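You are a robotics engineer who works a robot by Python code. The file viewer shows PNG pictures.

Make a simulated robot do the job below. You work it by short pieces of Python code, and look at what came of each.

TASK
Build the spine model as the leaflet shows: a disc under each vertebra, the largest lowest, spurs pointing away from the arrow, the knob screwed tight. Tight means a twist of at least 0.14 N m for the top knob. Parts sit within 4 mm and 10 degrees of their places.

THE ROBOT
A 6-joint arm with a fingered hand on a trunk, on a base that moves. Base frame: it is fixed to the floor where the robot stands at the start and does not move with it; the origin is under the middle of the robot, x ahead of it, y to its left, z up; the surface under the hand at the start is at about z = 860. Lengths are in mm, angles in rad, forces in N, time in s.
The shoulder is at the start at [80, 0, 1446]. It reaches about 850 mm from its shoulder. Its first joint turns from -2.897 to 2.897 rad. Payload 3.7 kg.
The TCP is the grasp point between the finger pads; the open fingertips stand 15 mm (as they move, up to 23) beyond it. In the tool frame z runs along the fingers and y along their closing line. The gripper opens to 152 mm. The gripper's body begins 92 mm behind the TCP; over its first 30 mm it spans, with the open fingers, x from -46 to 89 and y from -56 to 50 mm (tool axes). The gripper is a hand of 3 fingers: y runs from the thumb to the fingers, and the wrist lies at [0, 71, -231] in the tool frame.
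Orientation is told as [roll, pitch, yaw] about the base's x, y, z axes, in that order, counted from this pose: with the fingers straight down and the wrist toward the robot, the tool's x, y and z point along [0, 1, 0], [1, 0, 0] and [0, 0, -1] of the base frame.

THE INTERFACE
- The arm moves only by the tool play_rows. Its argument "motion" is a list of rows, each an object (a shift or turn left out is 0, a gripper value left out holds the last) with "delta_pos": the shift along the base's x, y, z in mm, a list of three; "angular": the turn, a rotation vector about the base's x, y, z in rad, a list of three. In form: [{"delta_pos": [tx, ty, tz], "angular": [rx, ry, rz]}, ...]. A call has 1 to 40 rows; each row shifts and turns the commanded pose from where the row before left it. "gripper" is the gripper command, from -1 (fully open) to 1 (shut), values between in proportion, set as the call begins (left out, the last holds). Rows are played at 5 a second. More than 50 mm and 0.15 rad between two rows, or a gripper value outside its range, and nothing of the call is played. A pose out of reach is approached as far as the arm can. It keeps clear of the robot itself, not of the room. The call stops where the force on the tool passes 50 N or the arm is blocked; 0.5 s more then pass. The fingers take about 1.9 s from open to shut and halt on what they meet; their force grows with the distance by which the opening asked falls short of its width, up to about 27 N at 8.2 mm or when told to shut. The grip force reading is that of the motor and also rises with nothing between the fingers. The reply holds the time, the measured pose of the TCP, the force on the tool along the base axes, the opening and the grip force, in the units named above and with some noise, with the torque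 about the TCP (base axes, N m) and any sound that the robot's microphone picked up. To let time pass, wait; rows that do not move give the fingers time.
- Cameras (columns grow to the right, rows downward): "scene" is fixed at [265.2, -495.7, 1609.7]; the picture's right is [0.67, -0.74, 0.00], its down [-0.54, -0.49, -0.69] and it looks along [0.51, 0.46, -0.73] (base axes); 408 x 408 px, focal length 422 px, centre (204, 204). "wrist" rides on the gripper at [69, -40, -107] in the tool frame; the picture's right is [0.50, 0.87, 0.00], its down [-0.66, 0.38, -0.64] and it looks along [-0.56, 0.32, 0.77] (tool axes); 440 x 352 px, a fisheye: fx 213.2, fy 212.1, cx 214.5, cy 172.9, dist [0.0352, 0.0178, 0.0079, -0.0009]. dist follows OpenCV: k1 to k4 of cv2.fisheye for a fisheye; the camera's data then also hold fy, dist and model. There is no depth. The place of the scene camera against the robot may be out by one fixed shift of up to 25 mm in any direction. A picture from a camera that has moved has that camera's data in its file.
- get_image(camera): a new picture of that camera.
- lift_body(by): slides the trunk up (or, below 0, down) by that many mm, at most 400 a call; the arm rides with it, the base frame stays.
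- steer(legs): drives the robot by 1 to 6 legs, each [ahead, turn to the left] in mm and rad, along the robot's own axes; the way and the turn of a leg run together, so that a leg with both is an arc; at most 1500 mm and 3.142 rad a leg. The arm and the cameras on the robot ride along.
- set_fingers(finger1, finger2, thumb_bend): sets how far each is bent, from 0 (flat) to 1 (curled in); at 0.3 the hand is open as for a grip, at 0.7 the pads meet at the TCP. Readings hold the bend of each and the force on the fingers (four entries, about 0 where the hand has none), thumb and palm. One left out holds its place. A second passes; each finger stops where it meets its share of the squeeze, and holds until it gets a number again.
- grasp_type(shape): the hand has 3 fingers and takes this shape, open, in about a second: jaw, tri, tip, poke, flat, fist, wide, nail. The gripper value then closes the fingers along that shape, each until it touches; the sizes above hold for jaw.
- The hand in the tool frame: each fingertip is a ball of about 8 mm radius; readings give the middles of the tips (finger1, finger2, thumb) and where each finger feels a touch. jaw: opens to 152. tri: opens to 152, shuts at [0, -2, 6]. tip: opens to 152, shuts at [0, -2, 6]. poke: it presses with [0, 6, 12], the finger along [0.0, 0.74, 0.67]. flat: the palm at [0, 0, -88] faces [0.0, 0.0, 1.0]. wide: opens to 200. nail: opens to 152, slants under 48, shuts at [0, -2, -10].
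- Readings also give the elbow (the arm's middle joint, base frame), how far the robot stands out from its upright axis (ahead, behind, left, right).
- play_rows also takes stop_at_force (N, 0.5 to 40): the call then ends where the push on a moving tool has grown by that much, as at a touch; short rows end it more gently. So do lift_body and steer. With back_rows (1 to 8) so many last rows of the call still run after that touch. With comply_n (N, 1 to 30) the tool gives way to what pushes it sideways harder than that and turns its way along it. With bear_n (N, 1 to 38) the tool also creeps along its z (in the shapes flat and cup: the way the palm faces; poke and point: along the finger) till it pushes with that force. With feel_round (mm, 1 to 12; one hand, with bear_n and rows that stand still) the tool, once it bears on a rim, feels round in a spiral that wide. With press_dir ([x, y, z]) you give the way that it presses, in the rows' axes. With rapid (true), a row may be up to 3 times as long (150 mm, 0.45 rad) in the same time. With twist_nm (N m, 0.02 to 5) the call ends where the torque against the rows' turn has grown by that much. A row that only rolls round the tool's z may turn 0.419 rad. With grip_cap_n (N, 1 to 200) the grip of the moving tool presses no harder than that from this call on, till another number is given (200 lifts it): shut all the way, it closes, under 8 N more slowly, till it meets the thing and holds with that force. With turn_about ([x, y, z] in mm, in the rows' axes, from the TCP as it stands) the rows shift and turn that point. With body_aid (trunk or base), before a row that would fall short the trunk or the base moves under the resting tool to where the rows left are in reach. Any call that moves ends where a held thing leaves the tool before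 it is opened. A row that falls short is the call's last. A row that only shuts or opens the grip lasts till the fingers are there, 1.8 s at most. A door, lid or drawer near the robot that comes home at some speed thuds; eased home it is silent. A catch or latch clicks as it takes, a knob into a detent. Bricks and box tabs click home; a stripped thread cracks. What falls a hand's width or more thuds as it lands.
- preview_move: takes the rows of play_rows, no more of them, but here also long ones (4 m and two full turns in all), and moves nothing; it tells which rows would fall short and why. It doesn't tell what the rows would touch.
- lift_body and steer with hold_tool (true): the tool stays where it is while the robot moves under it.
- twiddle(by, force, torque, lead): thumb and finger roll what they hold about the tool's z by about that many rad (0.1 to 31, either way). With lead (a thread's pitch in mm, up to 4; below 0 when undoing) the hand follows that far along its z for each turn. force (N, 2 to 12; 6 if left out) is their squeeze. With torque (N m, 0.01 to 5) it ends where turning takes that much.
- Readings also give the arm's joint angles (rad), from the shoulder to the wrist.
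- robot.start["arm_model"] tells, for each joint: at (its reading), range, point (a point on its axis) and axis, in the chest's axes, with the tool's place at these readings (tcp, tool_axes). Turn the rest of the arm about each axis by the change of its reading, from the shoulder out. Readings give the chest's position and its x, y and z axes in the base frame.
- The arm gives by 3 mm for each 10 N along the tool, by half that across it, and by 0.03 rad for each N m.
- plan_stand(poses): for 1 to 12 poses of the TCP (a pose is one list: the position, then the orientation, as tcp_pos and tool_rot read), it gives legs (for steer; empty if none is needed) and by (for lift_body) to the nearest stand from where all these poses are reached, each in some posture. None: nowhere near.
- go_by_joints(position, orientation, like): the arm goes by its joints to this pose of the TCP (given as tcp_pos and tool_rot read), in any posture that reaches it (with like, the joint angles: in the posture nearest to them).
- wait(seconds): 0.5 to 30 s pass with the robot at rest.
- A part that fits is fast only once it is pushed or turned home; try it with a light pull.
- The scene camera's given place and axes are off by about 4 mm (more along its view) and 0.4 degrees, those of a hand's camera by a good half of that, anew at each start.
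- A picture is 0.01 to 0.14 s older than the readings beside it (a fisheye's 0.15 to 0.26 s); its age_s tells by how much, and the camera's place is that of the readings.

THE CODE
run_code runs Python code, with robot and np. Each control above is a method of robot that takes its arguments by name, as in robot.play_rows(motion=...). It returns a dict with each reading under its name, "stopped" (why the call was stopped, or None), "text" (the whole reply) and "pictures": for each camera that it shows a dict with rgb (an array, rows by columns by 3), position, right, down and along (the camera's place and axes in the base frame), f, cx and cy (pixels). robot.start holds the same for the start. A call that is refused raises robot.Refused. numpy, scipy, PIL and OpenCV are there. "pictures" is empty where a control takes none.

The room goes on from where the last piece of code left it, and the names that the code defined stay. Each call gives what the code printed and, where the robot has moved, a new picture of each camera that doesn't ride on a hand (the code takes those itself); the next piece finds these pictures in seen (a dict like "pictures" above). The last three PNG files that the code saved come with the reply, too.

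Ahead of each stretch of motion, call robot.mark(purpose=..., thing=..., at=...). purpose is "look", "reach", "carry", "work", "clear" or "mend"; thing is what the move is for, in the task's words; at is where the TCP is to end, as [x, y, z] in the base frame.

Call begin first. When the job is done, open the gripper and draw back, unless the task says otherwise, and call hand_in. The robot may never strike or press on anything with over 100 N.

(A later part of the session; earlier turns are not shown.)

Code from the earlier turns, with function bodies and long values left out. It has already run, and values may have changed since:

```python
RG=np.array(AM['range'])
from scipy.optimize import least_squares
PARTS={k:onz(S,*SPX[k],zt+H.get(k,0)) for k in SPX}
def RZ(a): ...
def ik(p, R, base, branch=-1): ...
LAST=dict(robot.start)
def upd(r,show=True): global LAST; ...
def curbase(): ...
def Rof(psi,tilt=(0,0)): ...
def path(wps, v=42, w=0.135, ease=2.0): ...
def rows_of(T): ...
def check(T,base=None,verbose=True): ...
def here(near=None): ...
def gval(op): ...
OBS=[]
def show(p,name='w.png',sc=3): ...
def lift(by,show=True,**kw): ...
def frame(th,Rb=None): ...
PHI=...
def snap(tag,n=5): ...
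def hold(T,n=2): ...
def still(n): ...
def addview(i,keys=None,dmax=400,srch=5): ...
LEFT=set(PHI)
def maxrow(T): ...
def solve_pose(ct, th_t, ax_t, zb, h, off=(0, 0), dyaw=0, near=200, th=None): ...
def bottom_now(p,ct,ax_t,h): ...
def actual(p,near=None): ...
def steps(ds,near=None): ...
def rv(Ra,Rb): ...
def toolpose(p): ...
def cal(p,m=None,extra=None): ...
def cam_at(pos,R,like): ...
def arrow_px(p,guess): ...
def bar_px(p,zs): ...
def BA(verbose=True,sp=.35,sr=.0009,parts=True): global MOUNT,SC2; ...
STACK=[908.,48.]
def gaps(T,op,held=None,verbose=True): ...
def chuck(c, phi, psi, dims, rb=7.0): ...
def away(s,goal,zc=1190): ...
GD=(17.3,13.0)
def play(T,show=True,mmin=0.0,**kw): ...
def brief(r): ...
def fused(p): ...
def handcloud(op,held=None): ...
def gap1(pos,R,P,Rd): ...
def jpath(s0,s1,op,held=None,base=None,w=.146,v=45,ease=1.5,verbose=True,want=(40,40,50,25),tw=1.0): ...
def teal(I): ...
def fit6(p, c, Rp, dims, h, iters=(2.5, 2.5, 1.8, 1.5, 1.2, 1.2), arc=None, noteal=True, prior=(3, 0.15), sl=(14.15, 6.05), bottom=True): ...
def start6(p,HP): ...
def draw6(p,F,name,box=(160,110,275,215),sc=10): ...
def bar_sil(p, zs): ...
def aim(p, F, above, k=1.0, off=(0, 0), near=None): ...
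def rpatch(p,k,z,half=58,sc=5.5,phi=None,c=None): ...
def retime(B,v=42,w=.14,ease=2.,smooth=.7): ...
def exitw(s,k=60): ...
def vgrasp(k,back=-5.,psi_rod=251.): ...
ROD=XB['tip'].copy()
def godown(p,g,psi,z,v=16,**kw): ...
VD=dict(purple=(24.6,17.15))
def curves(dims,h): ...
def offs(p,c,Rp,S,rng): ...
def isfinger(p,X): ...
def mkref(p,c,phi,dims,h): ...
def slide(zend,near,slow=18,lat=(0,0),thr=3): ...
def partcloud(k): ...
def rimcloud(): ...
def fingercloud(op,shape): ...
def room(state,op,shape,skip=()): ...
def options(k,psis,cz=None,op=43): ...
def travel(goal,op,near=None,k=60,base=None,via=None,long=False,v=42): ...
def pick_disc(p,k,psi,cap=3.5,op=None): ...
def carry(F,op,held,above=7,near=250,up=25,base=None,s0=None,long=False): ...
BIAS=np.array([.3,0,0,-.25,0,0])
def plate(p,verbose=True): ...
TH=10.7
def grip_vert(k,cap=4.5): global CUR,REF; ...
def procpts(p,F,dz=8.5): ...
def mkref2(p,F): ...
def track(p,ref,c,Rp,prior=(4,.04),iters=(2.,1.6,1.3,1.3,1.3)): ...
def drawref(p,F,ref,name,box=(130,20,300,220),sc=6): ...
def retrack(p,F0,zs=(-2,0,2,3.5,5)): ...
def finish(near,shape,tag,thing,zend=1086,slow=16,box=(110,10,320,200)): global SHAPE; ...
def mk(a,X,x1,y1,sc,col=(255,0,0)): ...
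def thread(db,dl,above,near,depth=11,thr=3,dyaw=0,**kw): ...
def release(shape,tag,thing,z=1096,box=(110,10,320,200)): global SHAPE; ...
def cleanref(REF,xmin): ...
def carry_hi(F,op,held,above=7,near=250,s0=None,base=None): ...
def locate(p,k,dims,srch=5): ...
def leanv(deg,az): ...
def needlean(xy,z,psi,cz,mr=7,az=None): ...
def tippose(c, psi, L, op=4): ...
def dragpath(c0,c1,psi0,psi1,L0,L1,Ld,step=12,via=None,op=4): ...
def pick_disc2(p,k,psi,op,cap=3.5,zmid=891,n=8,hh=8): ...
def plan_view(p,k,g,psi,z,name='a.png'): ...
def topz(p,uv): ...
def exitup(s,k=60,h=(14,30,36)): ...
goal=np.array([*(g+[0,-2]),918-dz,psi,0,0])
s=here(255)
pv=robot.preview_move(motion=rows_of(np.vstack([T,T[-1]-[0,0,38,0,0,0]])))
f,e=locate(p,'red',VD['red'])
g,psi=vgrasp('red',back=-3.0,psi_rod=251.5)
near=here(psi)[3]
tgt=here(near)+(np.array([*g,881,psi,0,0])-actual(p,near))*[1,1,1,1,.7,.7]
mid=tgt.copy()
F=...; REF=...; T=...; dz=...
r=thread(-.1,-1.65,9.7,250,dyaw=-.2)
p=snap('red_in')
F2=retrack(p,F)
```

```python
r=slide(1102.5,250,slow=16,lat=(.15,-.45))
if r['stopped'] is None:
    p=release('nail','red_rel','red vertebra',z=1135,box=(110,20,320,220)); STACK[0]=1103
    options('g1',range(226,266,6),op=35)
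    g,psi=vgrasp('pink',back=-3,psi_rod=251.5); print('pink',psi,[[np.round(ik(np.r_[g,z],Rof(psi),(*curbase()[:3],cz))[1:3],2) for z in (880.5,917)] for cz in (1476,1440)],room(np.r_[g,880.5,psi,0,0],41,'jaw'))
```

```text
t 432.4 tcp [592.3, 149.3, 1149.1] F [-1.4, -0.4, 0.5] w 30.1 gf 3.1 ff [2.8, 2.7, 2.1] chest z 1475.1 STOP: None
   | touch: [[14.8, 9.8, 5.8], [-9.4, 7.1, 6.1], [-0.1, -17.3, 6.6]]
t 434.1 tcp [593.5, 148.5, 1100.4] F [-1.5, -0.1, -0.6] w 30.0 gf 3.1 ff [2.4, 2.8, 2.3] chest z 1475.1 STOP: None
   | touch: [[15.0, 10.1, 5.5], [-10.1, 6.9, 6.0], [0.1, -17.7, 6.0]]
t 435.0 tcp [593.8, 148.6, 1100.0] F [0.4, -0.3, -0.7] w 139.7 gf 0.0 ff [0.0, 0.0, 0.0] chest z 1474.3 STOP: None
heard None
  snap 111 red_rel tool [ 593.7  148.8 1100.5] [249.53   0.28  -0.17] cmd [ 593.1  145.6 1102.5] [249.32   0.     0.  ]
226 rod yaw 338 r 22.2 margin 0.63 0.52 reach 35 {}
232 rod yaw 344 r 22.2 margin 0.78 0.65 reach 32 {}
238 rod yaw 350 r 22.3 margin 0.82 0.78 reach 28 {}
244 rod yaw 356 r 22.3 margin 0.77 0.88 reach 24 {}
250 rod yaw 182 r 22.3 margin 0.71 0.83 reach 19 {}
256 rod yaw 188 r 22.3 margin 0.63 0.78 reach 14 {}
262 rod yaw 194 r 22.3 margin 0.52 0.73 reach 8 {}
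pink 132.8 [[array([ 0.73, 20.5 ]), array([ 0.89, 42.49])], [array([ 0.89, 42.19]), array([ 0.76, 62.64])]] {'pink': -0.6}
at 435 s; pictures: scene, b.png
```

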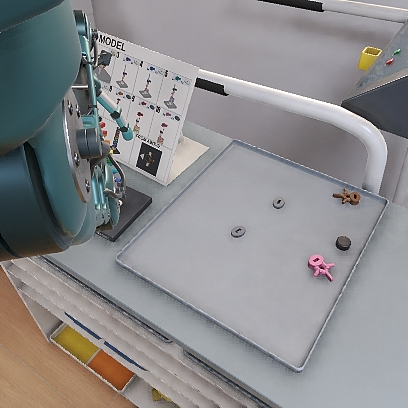

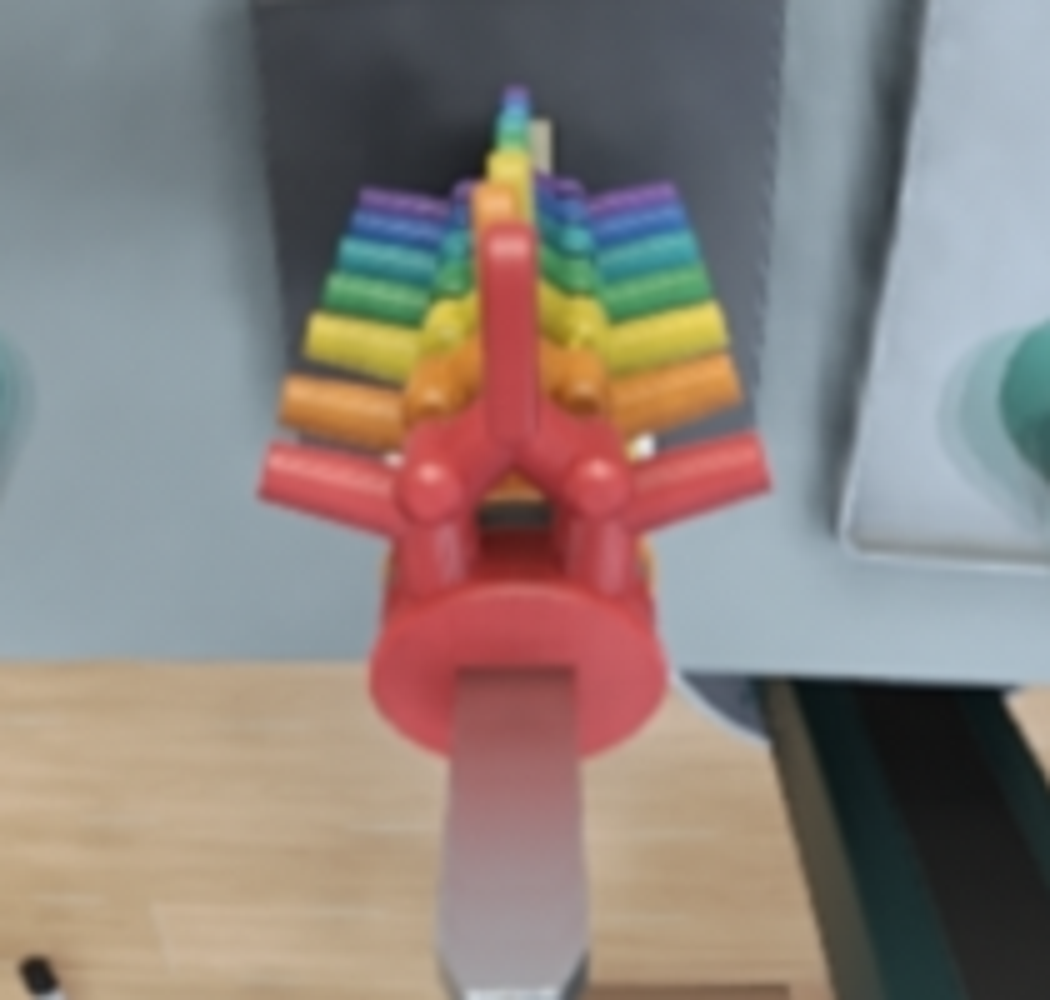

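```python
print(topz(p,(110+516/5-.5,20+668/5-.5)))
PARTS['g1']=PARTS['g1']+[.2,.4,0]; g,rr=chuck(PARTS['g1'],PHI['g1'],256,GD,rb=7.5); goal=np.array([*(g+[0,-3]),902,256,0,0]); s=here(250)
E=exitup(s,h=(14,28,26)); pre=goal.copy(); pre[:2]-=(goal[:2]-E[-1,:2])*.12; pre[2]+=40
T=retime(np.vstack([E,[695,15,1085,251,0,0],pre,goal]),w=.14,v=44,smooth=.6); check(T); gaps(T[:8],140); gaps(T[4:],35)
pv=robot.preview_move(motion=rows_of(np.vstack([T,T[-1]-[0,0,40,0,0,0]]))); print(pv['text']); assert 'every row' in pv['text']
robot.mark(purpose='reach',thing='grey disc',at=[*g.round(1),863])
r=play(T[:3]); r=play(hold(T[2:],3),gripper=gval(35),grip_cap_n=200)
p=snap('g1_hover'); f,e=locate(p,'g1',GD); show(p,'w.png',2.5); print(LAST['fingertips'])
```

```text
[ 597.07021407  148.90019267 1099.32202025]
rows 12 joint margin 0.097 reach margin 38.0 max step 0.15 q end [-0.06  0.51  0.    0.95  0.67 -1.21  1.85] elbow end [ 484. -251. 1194.] min elbow z 1184
   gaps: rod 29 stack 1 leaflet 114
   gaps: rod 82 stack 44 leaflet 140
every row is in reach
fingertips at the last pose, as now bent (base frame): [[813.0, -186.0, 855.0], [673.0, -152.0, 854.0], [772.0, -46.0, 854.0]]
t 436.2 tcp [615.5, 119.3, 1119.5] F [-0.9, -0.1, -0.3] w 151.5 gf 0.0 ff [0.0, 0.0, 0.0] chest z 1474.3 STOP: None
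t 438.8 tcp [750.7, -129.0, 901.6] F [0.03, -0.03, -0.22] w 34.1 gf 0.1 ff [0.0, 0.0, 0.0] chest z 1474.3 STOP: None
  snap 112 g1_hover tool [ 751.8 -129.1  900.7] [256.22   0.18  -0.28] cmd [ 752.8 -131.6  902. ] [256.   0.   0.]
   g1 slot [ 0.2 -0.3  0. ] th 78.8 [14.1  6.2] q 0.94 | ell [ 0.5 -0.3  0. ] th 71.8 [17.91 13.32] q 0.68
[[20.6, 12.0, -10.9], [-20.3, 12.5, -11.0], [-0.6, -26.7, -10.0]]
at 439 s; pictures: scene, w.png
```

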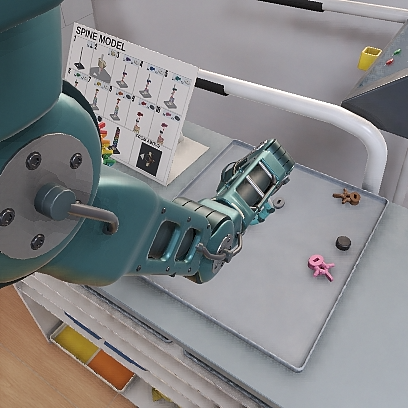

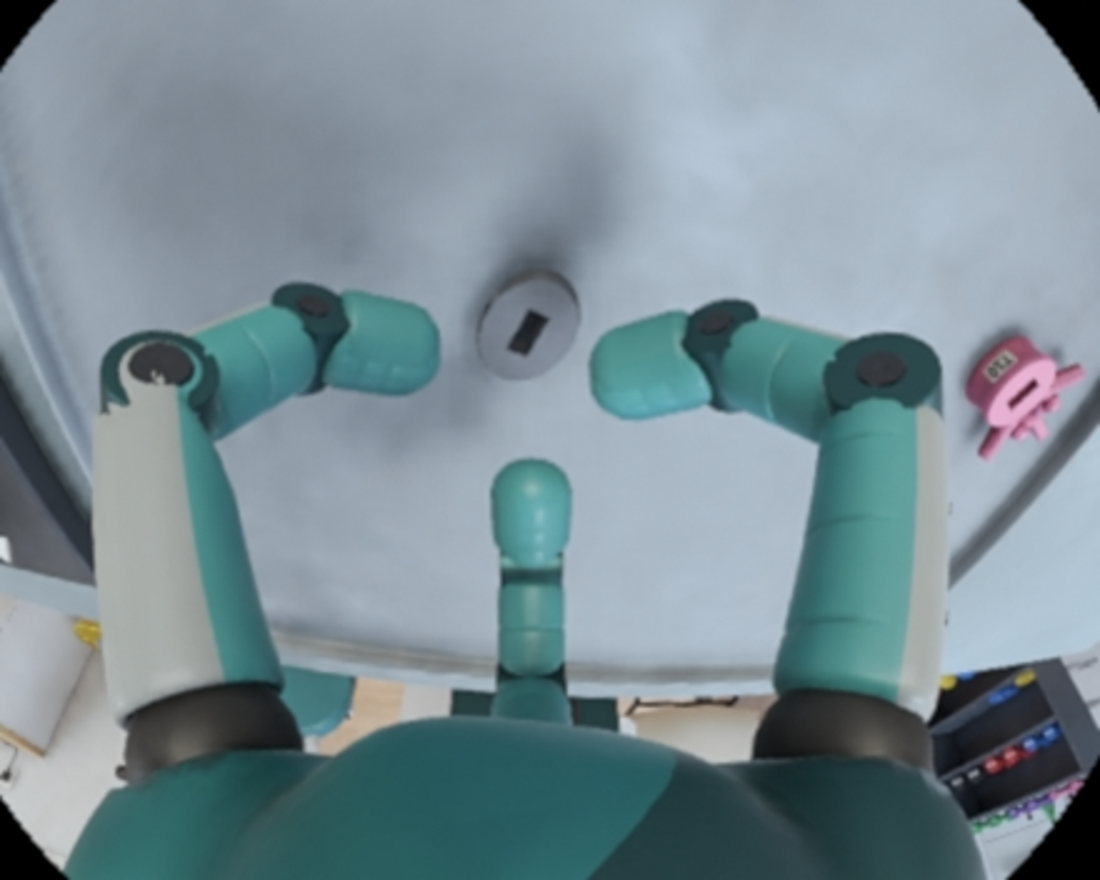

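```python
PARTS['g1']=f['c'].copy(); PHI['g1']=78.8; STACK[0]=1102
g,rr=chuck(PARTS['g1'],PHI['g1'],256,GD,rb=7.5); s=here(256); tgt=s+(np.array([*g,865.2,256,0,0])-actual(p,256))*[1,1,1,1,.7,.7]; mid=tgt.copy(); mid[2]=tgt[2]+20
r=play(path([s,mid,tgt],v=13,w=.1,ease=1.5),gripper=gval(37.5))
r=play(still(4),bear_n=3); print(r['fingertips'])
r=play(still(5),gripper=1,grip_cap_n=3.3,bear_n=3); print(r['fingertips'])
q=snap('g1_grip'); F0=fit6(q,PARTS['g1'],RZ(np.radians(PHI['g1'])),GD,8,iters=(3,2.5,1.8,1.5,1.2,1.2),prior=(.6,.03)); draw6(q,F0,'a.png',(140,100,295,225),7); LEFT.discard('g1')
if abs(F0['th'])>90: F0['th']=(F0['th']+360)%360-180
F0['ax']=np.array([0,0,1.]); BIAS[1]=-2.5
T=carry(F0,29,(19,-2),above=8,near=256,long=True,s0=here(256)); print(T.round(0))
```

```text
t 440.2 tcp [754.7, -128.6, 865.1] F [0.4, 0.1, 0.0] w 37.0 gf 0.1 ff [0.0, 0.1, 0.0] chest z 1474.3 STOP: None
t 441.4 tcp [753.8, -128.7, 862.8] F [-0.31, -0.02, 1.41] w 37.2 gf 0.0 ff [0.8, 1.6, 1.1] chest z 1474.1 STOP: None
   | touch: [[19.9, 14.3, -1.5], [-21.7, 12.5, -1.9], [0.0, -27.0, -1.7]]
[[23.0, 12.9, -10.8], [-23.1, 13.0, -9.9], [0.8, -26.1, -10.2]]
t 442.7 tcp [753.5, -128.4, 862.4] F [0.01, -0.39, 2.73] w 29.6 gf 3.9 ff [1.8, 3.1, 2.0] chest z 1474.1 STOP: None
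   | touch: [[15.1, 7.7, -9.1], [-16.7, 8.2, -7.0], [0.1, -19.3, -7.8]]
[[18.6, 11.3, -11.4], [-18.9, 10.7, -10.5], [0.1, -22.0, -10.8]]
  snap 113 g1_grip tool [ 754.7 -127.4  862.7] [256.29   0.17  -0.28] cmd [ 754.1 -131.5  863.3] [255.78  -0.12   0.2 ]
   fit6 ct [  0.07  -2.42 -10.29] lean [0.1 0.9] th -178.9 q 0.78 sd [0.11 0.22 0.33] [0.4 0.6 0.7]
rows 27 joint margin -0.306 reach margin 7.6 max step 0.19 q end [-0.73  1.13  0.    0.71  0.6  -2.31  1.01] elbow end [ 498.  -42. 1362.] min elbow z 1204
   gaps: rod 5 stack 34 leaflet 53
    [40.639  0.139] max tilt 35
[[ 754. -131.  863.  256.   -0.    0.]
 [ 755. -131.  873.  256.   -0.   -0.]
 [ 772. -118.  893.  255.    1.   -3.]
 [ 799.  -92.  908.  255.    3.   -8.]
 [ 813.  -62.  930.  259.    5.  -11.]
 [ 809.  -37.  952.  267.    5.  -10.]
 [ 798.  -22.  969.  275.    5.   -9.]
 [ 784.  -12.  985.  283.    4.   -7.]
 [ 771.   -7. 1002.  290.    3.   -5.]
 [ 757.   -4. 1019.  298.    1.   -3.]
 [ 744.   -1. 1038.  305.   -1.   -3.]
 [ 735.   10. 1059.  313.   -3.   -3.]
 [ 737.   46. 1076.  318.    0.   -7.]
 [ 750.   84. 1080.  316.    5.  -11.]
 [ 766.  121. 1083.  313.   10.  -16.]
 [ 782.  153. 1086.  309.   14.  -21.]
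 [ 794.  186. 1093.  305.   18.  -26.]
 [ 783.  222. 1104.  307.   22.  -28.]
 [ 754.  238. 1112.  315.   23.  -24.]
 [ 728.  242. 1117.  323.   23.  -20.]
 [ 703.  240. 1122.  330.   22.  -16.]
 [ 679.  233. 1128.  337.   20.  -13.]
 [ 658.  221. 1135.  344.   17.   -9.]
 [ 639.  207. 1143.  351.   13.   -6.]
 [ 623.  189. 1154.  357.    9.   -4.]
 [ 609.  168. 1166.  363.    5.   -2.]
 [ 599.  152. 1174.  368.    1.   -0.]
 [ 597.  146. 1168.  369.    0.    0.]]
at 443 s; pictures: scene, a.png
```

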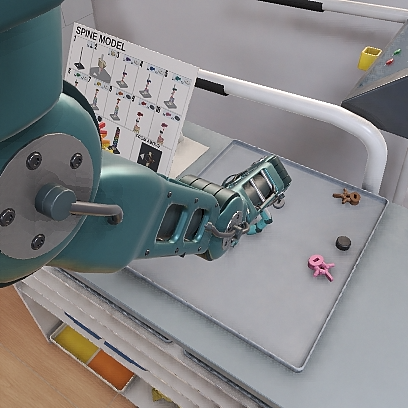

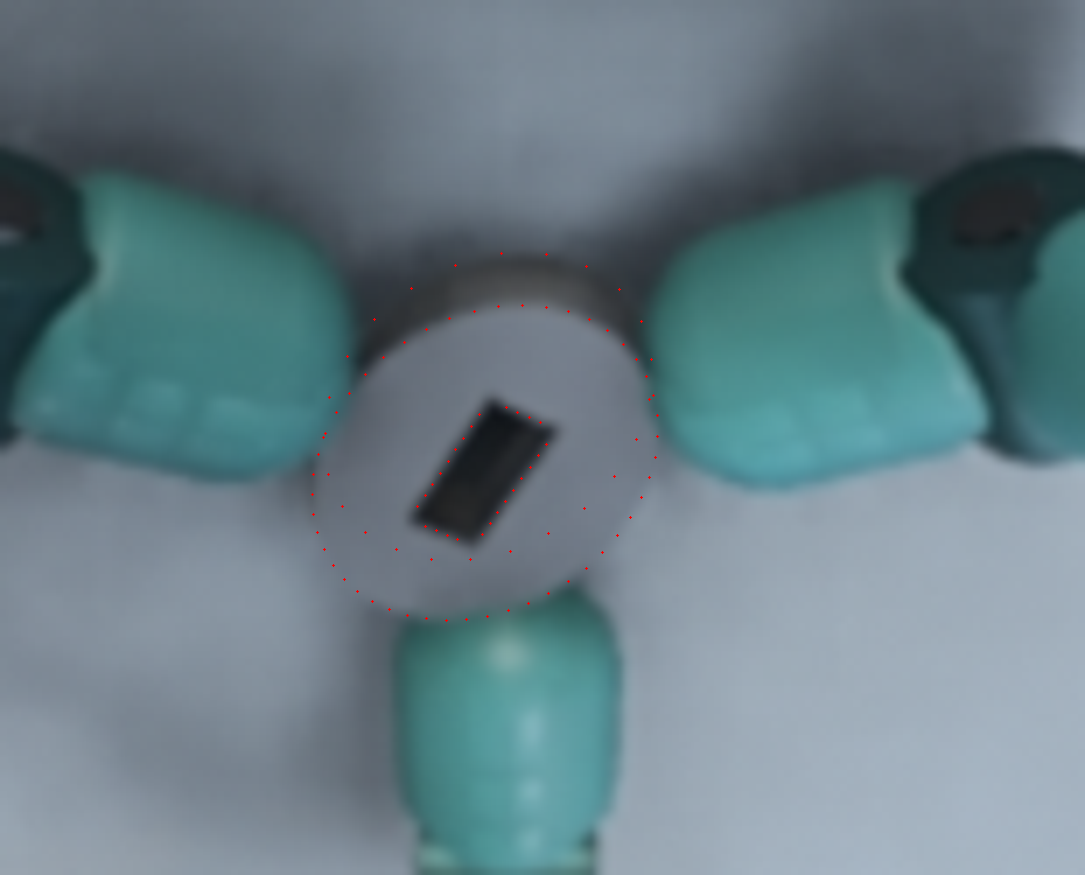

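```python
F0['th']=-178.9
T=carry(F0,29,(19,-2),above=8,near=256,long=True,s0=here(256)); print(T.round(0)[::2],T[-1].round(1))
```

```text
rows 42 joint margin 0.068 reach margin 7.3 max step 0.13 q end [-0.93  0.77  0.    1.51 -0.54 -1.77 -2.49] elbow end [ 416.  -59. 1254.] min elbow z 1203
   gaps: rod 17 stack 34 leaflet 91
    [19.492  0.141] max tilt 56
[[ 754. -131.  863.  256.   -0.    0.]
 [ 755. -129.  890.  261.   -2.   -0.]
 [ 756. -119.  899.  276.   -7.   -2.]
 [ 755. -107.  910.  292.  -10.   -5.]
 [ 753.  -90.  921.  308.   -9.   -7.]
 [ 747.  -69.  927.  323.   -4.  -10.]
 [ 740.  -43.  927.  337.    6.  -11.]
 [ 735.  -19.  929.  347.   19.  -13.]
 [ 733.    1.  943.  357.   32.  -16.]
 [ 733.   16.  965.  369.   44.  -18.]
 [ 732.   30.  990.  385.   52.  -16.]
 [ 731.   44. 1011.  403.   55.  -11.]
 [ 728.   59. 1029.  420.   53.   -4.]
 [ 725.   72. 1048.  437.   48.    3.]
 [ 720.   84. 1071.  453.   40.    8.]
 [ 713.   97. 1100.  467.   30.   11.]
 [ 700.  110. 1132.  481.   21.   11.]
 [ 680.  125. 1162.  496.   13.   11.]
 [ 655.  138. 1180.  511.    7.    9.]
 [ 629.  146. 1185.  527.    3.    6.]
 [ 603.  147. 1182.  542.    1.    2.]
 [ 592.  146. 1168.  549.    0.    0.]] [ 592.1  145.8 1167.5  549.3    0.     0. ]
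at 443 s; pictures: none, as the robot has not moved
```

```python
def mintilt(pos,psi,base,mm=.09,rm=9):
    def c(x):
        q,m,r_,_,_=ik(pos,Rof(psi,x),base); m6=q[5]-RG[5,0]
        return np.r_[x*.02,max(0,mm-m6)*100,max(0,rm-r_)*.5]
    return least_squares(c,[0.,0.]).x
b=curbase()
for pos in ([680,-120,905],[650,-130,905],[620,-150,905],[650,-130,930],[700,-90,905],[580,-150,905]):
    print(pos,[round(float(np.linalg.norm(mintilt(np.array(pos,float),ps_,b)))) for ps_ in range(260,550,20)])
for pos in ([690,20,1000],[680,60,1100],[660,90,1160]):
    print(pos,[round(float(np.linalg.norm(mintilt(np.array(pos,float),ps_,b)))) for ps_ in range(420,560,20)])
```

```text
[680, -120, 905] [0, 0, 0, 0, 2, 17, 30, 23, 3, 0, 0, 0, 0, 0, 0]
[650, -130, 905] [0, 0, 0, 2, 18, 37, 11, 11, 29, 10, 0, 0, 0, 0, 0]
[620, -150, 905] [0, 0, 0, 9, 21, 27, 29, 28, 23, 13, 0, 0, 0, 0, 0]
[650, -130, 930] [0, 0, 0, 12, 24, 31, 12, 26, 27, 17, 0, 0, 0, 0, 0]
[700, -90, 905] [0, 0, 0, 0, 3, 6, 7, 7, 5, 2, 0, 0, 0, 0, 0]
[580, -150, 905] [0, 0, 0, 10, 21, 27, 30, 29, 25, 17, 4, 0, 0, 0, 0]
[690, 20, 1000] [41, 23, 0, 0, 0, 0, 0]
[680, 60, 1100] [1, 2, 6, 30, 0, 0, 0]
[660, 90, 1160] [0, 3, 6, 14, 15, 0, 0]
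at 443 s; pictures: none, as the robot has not moved
```

```python
def turnway(b):
    W=[[735,-113,897,285],[712,-97,903,320],[702,-90,904,345],[700,-88,904,370],[700,-87,904,395],[700,-84,905,420],[702,-72,912,445],[700,-30,950,470],[692,25,1030,495]]
    W=np.array(W,float); tl=np.array([mintilt(w[:3],w[3],b,mm=.11,rm=10) for w in W]); print(tl.round(1).T); return np.c_[W,tl]
W=turnway(b)
want=solve_pose(F0['ct'],F0['th'],F0['ax'],ROD[2]+8,8,near=549)+BIAS; s=here(256); d=np.array([.6,-.8])
B=path(np.vstack([s+[0,0,20,0,0,0],W,[675,65,1130,518,0,0],[*(want[:2]+d*55),want[2]+13,want[3]-14,0,0],[*(want[:2]+d*12),want[2]+13,want[3],0,0],want]),v=10,w=.03,ease=.01)
T=retime(np.vstack([s,B]),w=.147,v=42,smooth=.35); check(T); gaps(T[2:-1],29,(19,-2)); print(maxrow(T)); print(T.round(0)[::2])
print(robot.preview_move(motion=rows_of(T[:41]))['text'])
```

```text
[[ 0.   0.3  1.3  2.7  3.8  3.5  1.8  0.   0. ]
 [ 0.  -2.  -4.8 -6.9 -6.9 -4.9 -2.   0.   0. ]]
rows 38 joint margin 0.130 reach margin 9.1 max step 0.17 q end [-0.93  0.77  0.    1.51 -0.54 -1.77 -2.49] elbow end [ 416.  -59. 1254.] min elbow z 1205
   gaps: rod 15 stack 34 leaflet 109
(np.float64(41.106268062213864), np.float64(0.14499107822398474))
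[[ 754. -131.  863.  256.   -0.    0.]
 [ 750. -127.  887.  262.   -0.    0.]
 [ 739. -116.  895.  279.   -0.    0.]
 [ 728. -108.  899.  295.    0.   -0.]
 [ 716. -100.  902.  312.    0.   -1.]
 [ 708.  -94.  903.  329.    1.   -3.]
 [ 702.  -90.  904.  345.    1.   -5.]
 [ 700.  -88.  904.  362.    2.   -7.]
 [ 700.  -88.  904.  378.    3.   -7.]
 [ 700.  -87.  904.  395.    4.   -7.]
 [ 700.  -85.  904.  411.    4.   -6.]
 [ 701.  -82.  906.  428.    3.   -4.]
 [ 702.  -72.  912.  444.    2.   -2.]
 [ 701.  -48.  932.  461.    0.   -0.]
 [ 698.  -14.  970.  478.    0.   -0.]
 [ 692.   23. 1027.  494.    0.    0.]
 [ 682.   52. 1100.  511.    0.    0.]
 [ 650.   84. 1164.  527.    0.    0.]
 [ 612.  118. 1180.  544.    0.    0.]
 [ 592.  146. 1168.  549.    0.    0.]]
every row is in reach
fingertips at the last pose, as now bent (base frame): [[585.0, 129.0, 1177.0], [578.0, 166.0, 1176.0], [615.0, 153.0, 1177.0]]
at 443 s; pictures: scene
```

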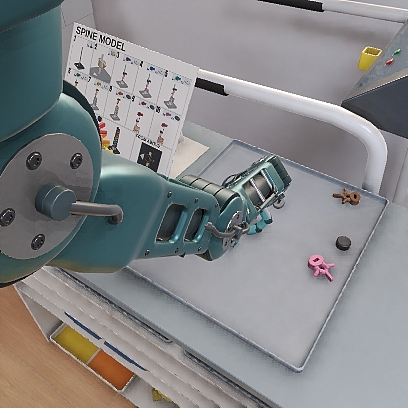

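```python
robot.mark(purpose='carry',thing='grey disc',at=[float(T[-1,0]),float(T[-1,1]),1106])
r=play(hold(T,2)); print(r['joint angles'])
if r['stopped'] is None:
    r=play(still(1))
    p=snap('g1_over'); c,Rp=start6(p,F0); F=fit6(p,c,Rp,GD,8,prior=(1,.04)); draw6(p,F,'b.png',(140,70,295,225),7)
    bottom_now(p,F['ct'],F['ax'],8); bottom_now(p,F0['ct'],F0['ax'],8); plate(p); bs,u=bar_sil(p,np.arange(1108,1140,5.)); print(bs.round(2),frame(TH).T@u)
```

```text
t 451.1 tcp [591.2, 149.5, 1165.5] F [-0.23, 0.13, -0.17] w 29.1 gf 3.5 ff [1.7, 1.8, 1.9] chest z 1473.5 STOP: None
   | touch: [[13.9, 6.1, -10.0], [-13.5, 5.4, -9.9], [-1.0, -15.6, -9.8]]
[-0.932, 0.773, 0.0, 1.496, -0.543, -1.756, -2.484]
t 451.8 tcp [591.1, 149.5, 1165.6] F [0.06, -0.38, 0.01] w 29.3 gf 3.5 ff [1.7, 1.8, 1.9] chest z 1473.5 STOP: None
   | touch: [[13.8, 5.5, -10.1], [-14.1, 5.9, -10.5], [-0.5, -16.6, -10.1]]
  snap 114 g1_over tool [ 592.2  149.6 1165.2] [189.76   0.01  -0.26] cmd [ 592.1  145.8 1167.5] [189.35   0.     0.  ]
   fit6 ct [ 1.59 -2.38 -9.98] lean [-6.7  1.3] th 178.1 q 0.58 sd [0.15 0.22 0.45] [0.8 0.8 0.9]
   underside: back 0.45 left 0.59 above tip 5.4 | bore leans back -0.97 left 6.70 deg
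   underside: back 0.69 left 1.17 above tip 5.7 | bore leans back 0.26 left -0.04 deg
   plate back -0.21 left -1.73 turn 0.17 grow -1.37 [28, 23, 1, 27]
[[1108.     -0.75    0.35   14.45]
 [1113.     -0.69    0.65   17.47]
 [1118.     -0.61    0.75   15.87]
 [1123.     -0.57    0.49   47.75]
 [1128.      0.29    1.75   61.  ]
 [1133.     -0.35    0.4    31.47]
 [1138.     -0.91    0.58   35.04]] [-0.88843672 -0.45899912]
at 452 s; pictures: scene, b.png
```

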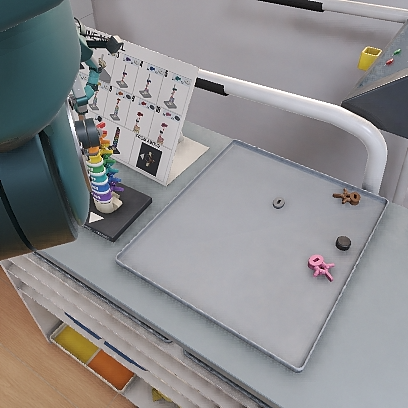

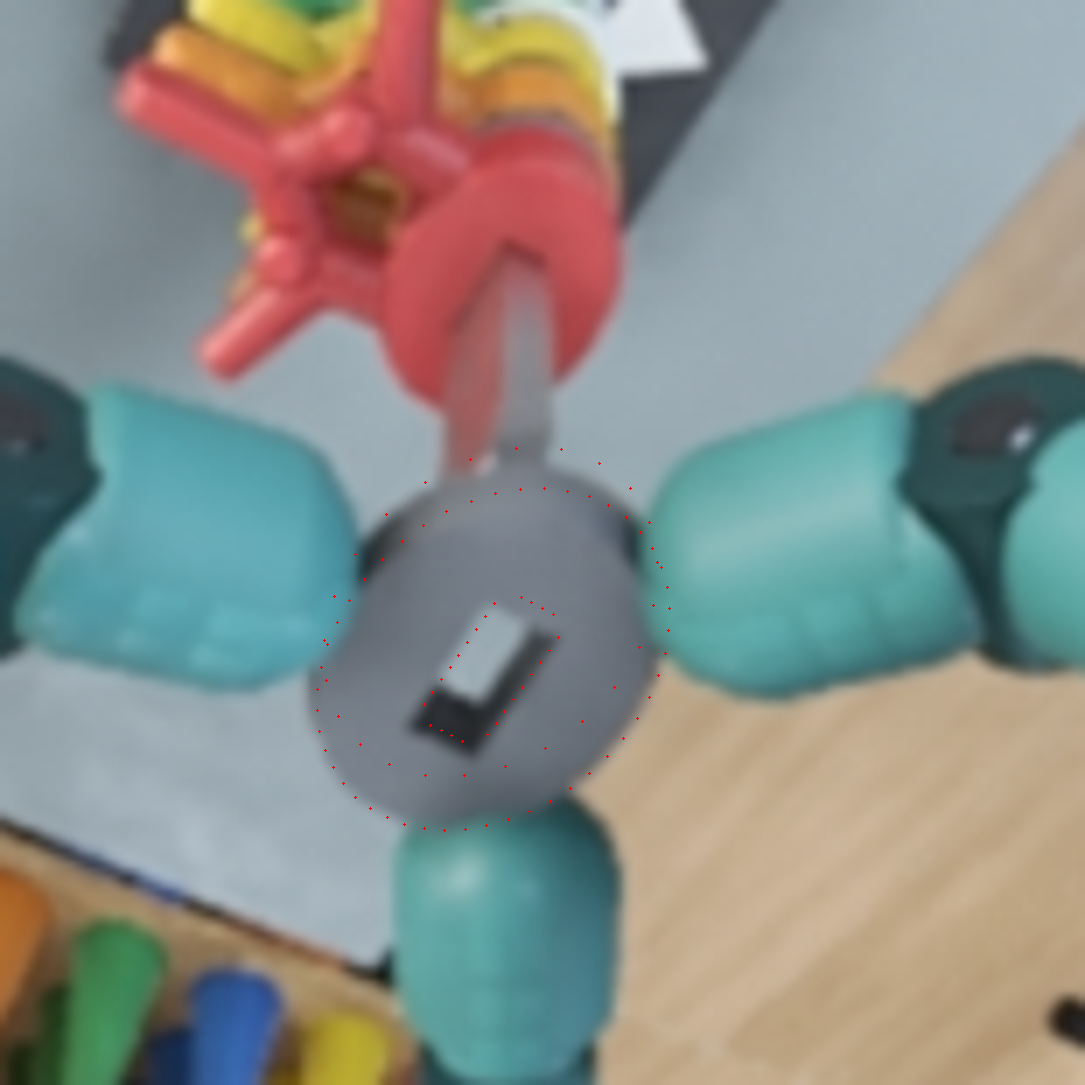

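```python
r=thread(-.2,-.6,5.7,549,dyaw=-.2)
p=snap('g1_in'); bottom_now(p,F0['ct'],F0['ax'],8); G=dict(F0); G['c'],G['Rp']=start6(p,F0); draw6(p,G,'a.png',(140,90,295,225),7); print(bar_sil(p,np.arange(1104,1125,5.))[0].round(2))
```

```text
t 454.5 tcp [591.6, 149.5, 1147.8] F [0.08, -0.08, -0.44] w 29.3 gf 3.4 ff [1.8, 1.8, 2.1] chest z 1473.5 STOP: None
   | touch: [[13.7, 5.7, -10.7], [-13.7, 5.5, -10.0], [-0.2, -16.2, -9.2]]
  snap 115 g1_in tool [ 592.6  149.1 1147.4] [189.75  -0.03  -0.2 ] cmd [ 592.   145.2 1149.6] [189.15   0.     0.  ]
   underside: back 0.91 left 0.65 above tip -12.1 | bore leans back 0.19 left -0.07 deg
[[1104.     -0.2    -0.64    8.19]
 [1109.     -0.62    0.46    7.73]
 [1114.     -0.52    0.36    9.74]
 [1119.     -0.9     1.15   39.5 ]
 [1124.      0.14    2.95   16.67]]
at 454 s; pictures: scene, a.png
```

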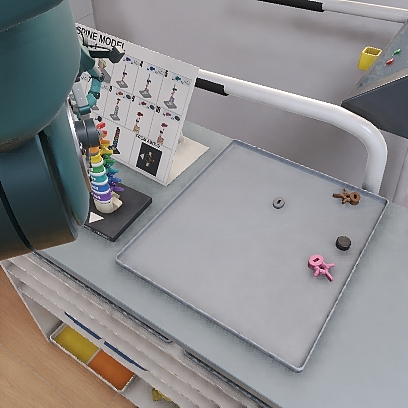

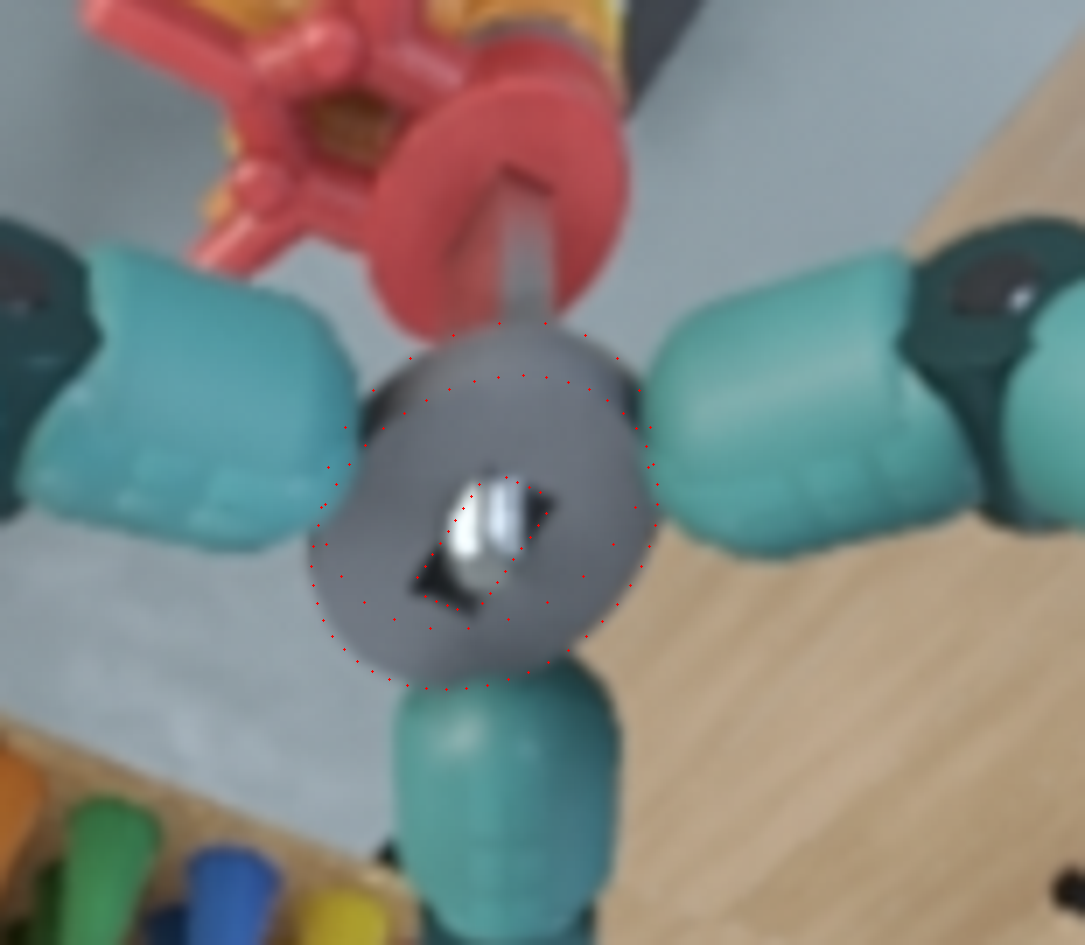

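```python
r=slide(1107,549,slow=16,lat=(-.15,0))
if r['stopped'] is None:
    robot.mark(purpose='clear',thing='grey disc',at=[592,148,1132])
    r=play(steps([[0,0,0],[0,0,0],[0,0,6],[0,0,11],[0,0,8]],549),gripper=gval(46))
    p=release('jaw','g1_rel','grey disc',z=1140,box=(110,20,320,220)); STACK[0]=1110
```

```text
t 456.0 tcp [592.0, 149.5, 1131.4] F [0.6, -0.3, 0.3] w 29.3 gf 2.9 ff [1.7, 1.8, 2.0] chest z 1473.5 STOP: None
   | touch: [[13.9, 7.7, -10.0], [-13.9, 6.6, -10.2], [-0.1, -15.7, -9.9]]
t 457.3 tcp [591.8, 148.6, 1104.9] F [-0.3, -0.5, 1.0] w 29.4 gf 3.4 ff [1.8, 1.8, 2.1] chest z 1473.5 STOP: None
   | touch: [[13.8, 6.4, -10.6], [-14.3, 5.8, -9.9], [0.3, -15.8, -10.4]]
t 459.5 tcp [591.7, 149.8, 1130.0] F [-0.2, 0.1, 0.3] w 47.4 gf 0.0 ff [0.0, 0.0, 0.0] chest z 1473.5 STOP: None
t 460.4 tcp [591.1, 148.5, 1129.8] F [-0.3, -0.1, -0.4] w 145.8 gf 0.1 ff [0.0, 0.0, 0.0] chest z 1473.5 STOP: None
heard None
  snap 116 g1_rel tool [ 591.7  149.1 1129.6] [189.79  -0.02  -0.23] cmd [ 591.8  145.1 1132. ] [189.15   0.     0.  ]
at 460 s; pictures: scene, b.png
```

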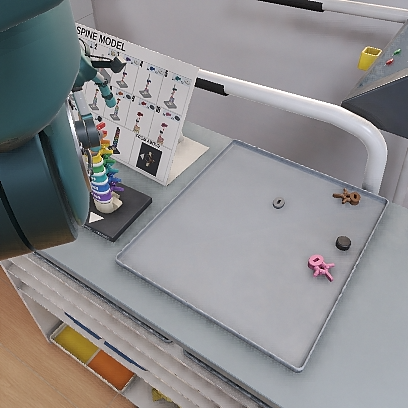

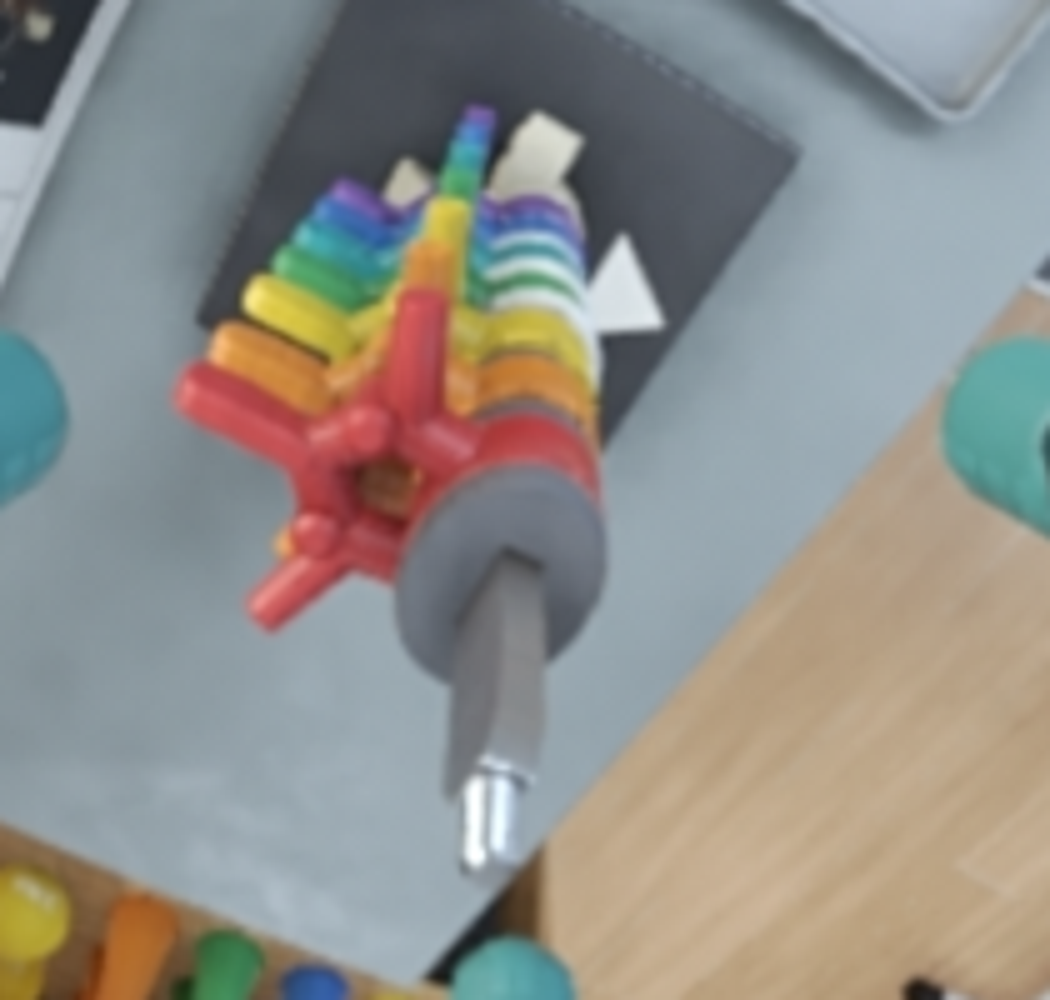

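```python
PARTS['pink']=PARTS['pink']+[0,.6,0]; PHI['pink']=-106; VD['pink']=(16.8,12.7)
g,psi=vgrasp('pink',back=-3,psi_rod=251.5); psi+=360; goal=np.array([*(g+[0,-3.5]),918,psi,0,0]); s=here(549)
E=exitup(s,k=80,h=(6,12,8)); E[-1,3]-=6; pre=goal.copy(); pre[:2]-=(goal[:2]-E[-1,:2])*.12; pre[2]+=40; pre[3]+=4
T=retime(np.vstack([E,[635,-30,1105,533,0,0],pre,goal]),w=.14,v=45,smooth=.6); check(T); gaps(T[:8],140); gaps(T[4:],41)
pv=robot.preview_move(motion=rows_of(np.vstack([T,T[-1]-[0,0,37,0,0,0]]))); print(pv['text']); assert 'every row' in pv['text']
robot.mark(purpose='reach',thing='pink vertebra',at=[*g.round(1),880.5])
r=play(T[:4]); r=play(hold(T[3:],2),gripper=gval(41.5),grip_cap_n=200)
p=snap('pink_hover'); f,e=locate(p,'pink',VD['pink']); show(p,'w.png',2.5); print(LAST['fingertips'])
PARTS['pink']=f['c'].copy(); PHI['pink']=(f['th']*2+e['th'])/3
g,psi=vgrasp('pink',back=-3,psi_rod=251.5); plan_view(p,'pink',g,psi,PARTS['pink'][2])
```

```text
rows 15 joint margin 0.137 reach margin 46.7 max step 0.17 q end [ 0.07  0.51  0.    1.03 -0.58 -1.11 -2.13] elbow end [ 486. -275. 1192.] min elbow z 1162
   gaps: rod 32 stack 5 leaflet 191
   gaps: rod 63 stack 37 leaflet 239
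every row is in reach
fingertips at the last pose, as now bent (base frame): [[716.0, -323.0, 872.0], [816.0, -222.0, 872.0], [855.0, -361.0, 872.0]]
t 461.5 tcp [592.5, 63.2, 1137.6] F [0.9, -0.1, -0.8] w 151.8 gf 0.0 ff [0.0, 0.0, 0.0] chest z 1474.4 STOP: None
t 464.5 tcp [795.5, -302.2, 915.9] F [0.07, -0.08, -0.28] w 41.5 gf 0.1 ff [0.0, 0.0, 0.0] chest z 1474.3 STOP: None
  snap 117 pink_hover tool [ 793.5 -301.8  915.4] [135.41  -0.22   0.02] cmd [ 795.1 -305.4  918. ] [134.8   0.    0. ]
   pink slot [-0.8  0.8  0. ] th -105.6 [14.3  5.9] q 0.98 | ell [-0.9  0.7  0. ] th -106.3 [16.72 12.93] q 0.77
[[25.0, 14.6, 6.3], [-23.9, 13.9, 5.4], [-0.8, -29.2, 6.3]]
at 465 s; pictures: scene, w.png, a.png
```

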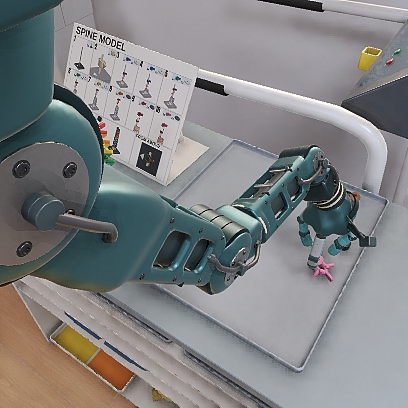

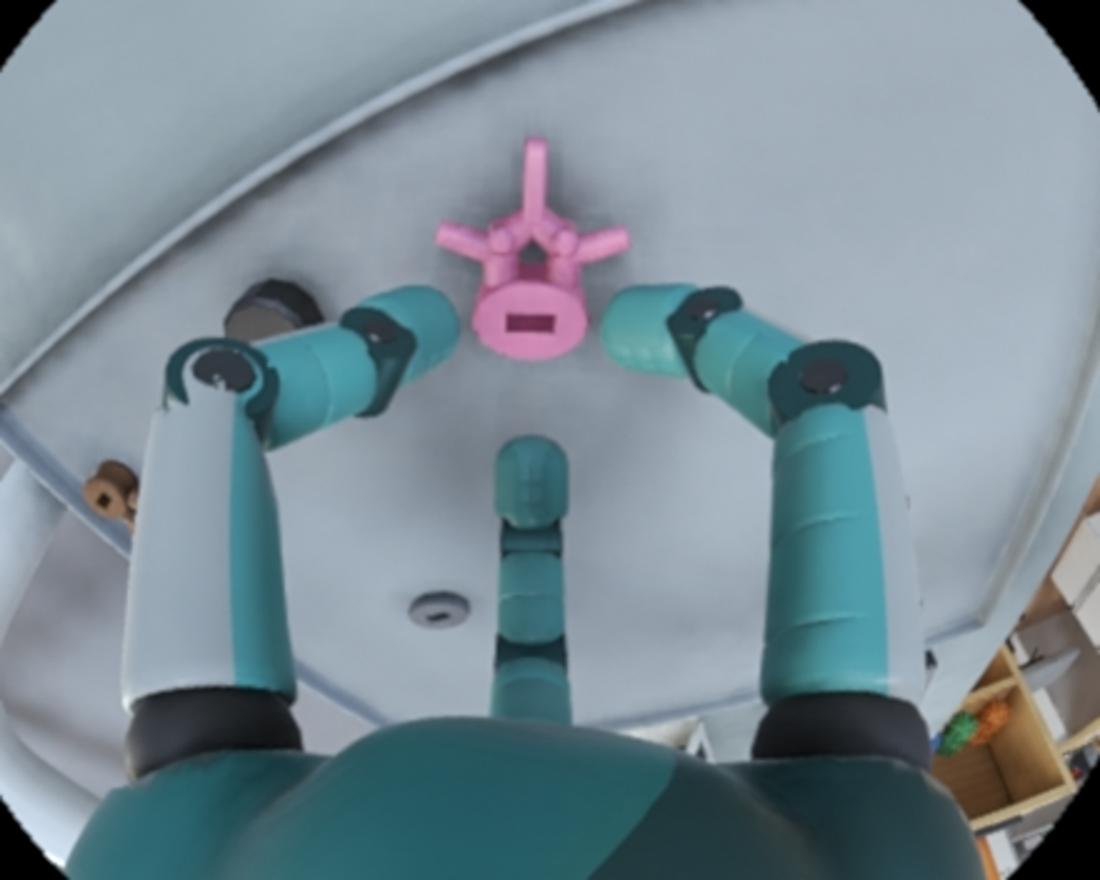

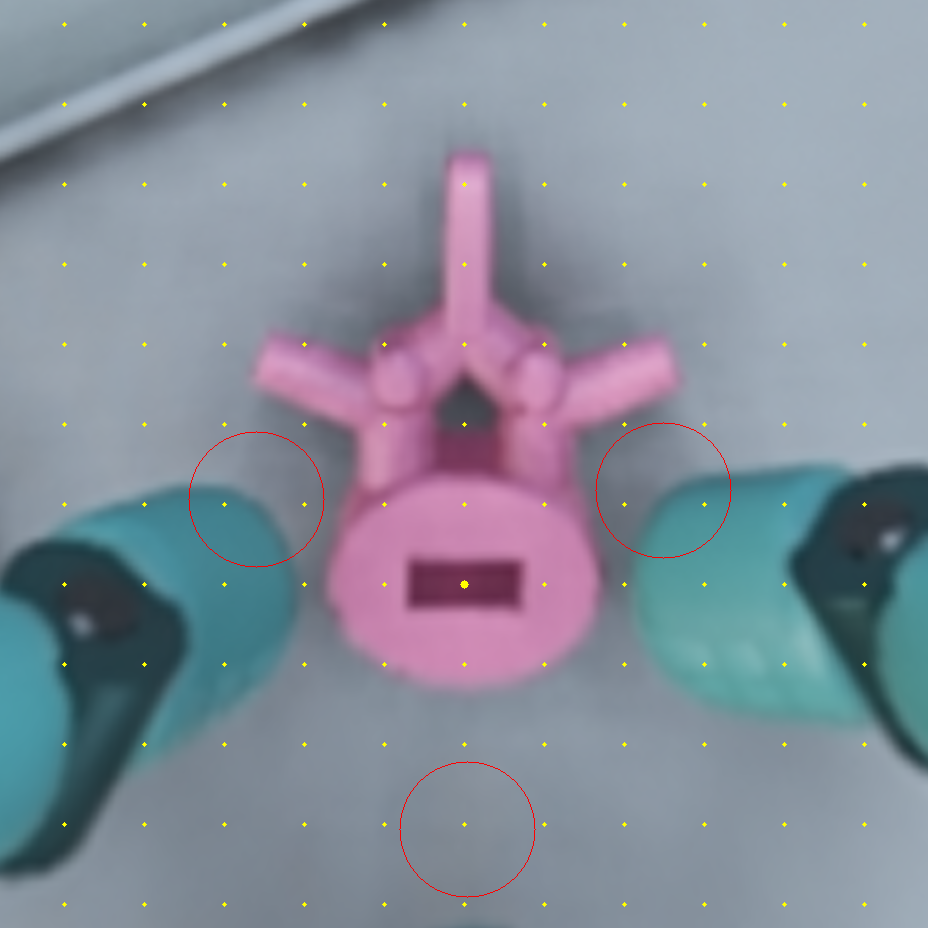

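```python
PHI['pink']=-106.; g,psi=vgrasp('pink',back=-2.6,psi_rod=251.5); psi+=360; near=here(psi)[3]; tgt=here(near)+(np.array([*g,880.6,psi,0,0])-actual(p,near))*[1,1,1,1,.7,.7]
mid=tgt.copy(); mid[2]=tgt[2]+20; r=play(path([here(near),mid,tgt],v=16,w=.1,ease=1.5),stop_at_force=3)
if r['stopped'] is None:
    q,F0=grip_vert('pink',cap=3.2); REF=mkref2(q,F0); cleanref(REF,VD['pink'][1]+7); drawref(q,F0,REF,'a.png')
    G=dict(F0); G['ct']=np.r_[F0['ct'][:2],3.]; G['ax']=np.array([0,0,1.]); b=curbase(); BIAS[1]=-3
    want=solve_pose(G['ct'],G['th'],G['ax'],ROD[2]+7,G['h'],near=251)+BIAS; s=here(495); d=np.array([.6,-.8])
    W=np.array([[765,-255,912,470],[735,-185,913,445],[715,-125,913,420],[704,-92,913,395],[701,-84,913,370],[701,-76,915,345],[700,-45,945,320],[694,10,1020,295]],float)
    W=np.c_[W,[mintilt(w[:3],w[3],b,mm=.10,rm=10) for w in W]]; print(W.round(1))
    B=path(np.vstack([s+[0,0,20,0,0,0],W,[680,55,1135,272,0,0],[*(want[:2]+d*65),want[2]+13,want[3]+8,0,0],[*(want[:2]+d*12),want[2]+13,want[3],0,0],want]),v=10,w=.03,ease=.01)
    T=retime(np.vstack([s,B]),w=.147,v=42,smooth=.35); check(T); gaps(T[2:-1],29,(30,20)); print(maxrow(T)); print(T.round(0)[::3],T[-1].round(1))
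    print(robot.preview_move(motion=rows_of(T[:41]))['text'])
```

```text
t 466.4 tcp [797.0, -301.6, 880.6] F [0.4, 0.0, 0.4] w 41.5 gf 0.0 ff [0.1, 0.1, 0.0] chest z 1474.3 STOP: None
t 468.2 tcp [796.5, -301.7, 880.8] F [-0.11, -0.04, 0.67] w 25.8 gf 2.7 ff [5.0, 2.4, 4.5] chest z 1474.3 STOP: None
   | touch: [[14.6, 9.3, 6.7], [-9.9, 5.9, 5.6], [0.3, -16.0, 7.2]]
[[20.7, 12.9, 6.9], [-16.4, 8.6, 5.7], [0.0, -21.9, 6.9]]
  snap 118 pink_grip tool [ 795.1 -301.6  881.5] [134.92  -0.35  -0.02] cmd [ 795.8 -305.1  883.2] [134.19   0.15  -0.01]
   moved [0.9 1.2 0. ] 1.1 [14.51  6.35]
   in hand [ 1.36 -0.31  0.62] 120.2
   ref {'slot': 26, 'top': 57, 'bot': 64}
[[ 765.  -255.   912.   470.     0.     0. ]
 [ 735.  -185.   913.   445.     0.     0. ]
 [ 715.  -125.   913.   420.     2.    -3.3]
 [ 704.   -92.   913.   395.     3.4   -6.3]
 [ 701.   -84.   913.   370.     2.6   -6.5]
 [ 701.   -76.   915.   345.     1.3   -4.5]
 [ 700.   -45.   945.   320.     0.     0. ]
 [ 694.    10.  1020.   295.     0.     0. ]]
rows 33 joint margin 0.070 reach margin 9.3 max step 0.22 q end [-0.78  0.76  0.    1.63  0.2  -1.71  2.93] elbow end [ 445.  -83. 1251.] min elbow z 1198
   gaps: rod 14 stack 31 leaflet 125
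(np.float64(41.70723805827965), np.float64(0.14598654339805603))
[[ 796. -305.  883.  494.    0.   -0.]
 [ 777. -276.  910.  479.    0.   -0.]
 [ 745. -211.  913.  454.    0.   -0.]
 [ 721. -145.  913.  429.    1.   -2.]
 [ 707. -101.  913.  405.    3.   -6.]
 [ 702.  -87.  913.  379.    3.   -6.]
 [ 701.  -80.  914.  354.    2.   -6.]
 [ 701.  -60.  929.  330.    0.   -1.]
 [ 697.  -12.  985.  305.    0.    0.]
 [ 687.   37. 1090.  281.    0.    0.]
 [ 643.   85. 1194.  261.    0.    0.]
 [ 593.  146. 1188.  250.    0.    0.]] [ 593.1  145.8 1188.2  250.2    0.     0. ]
every row is in reach
fingertips at the last pose, as now bent (base frame): [[608.0, 132.0, 1179.0], [575.0, 147.0, 1180.0], [601.0, 171.0, 1179.0]]
at 468 s; pictures: scene, a.png
```

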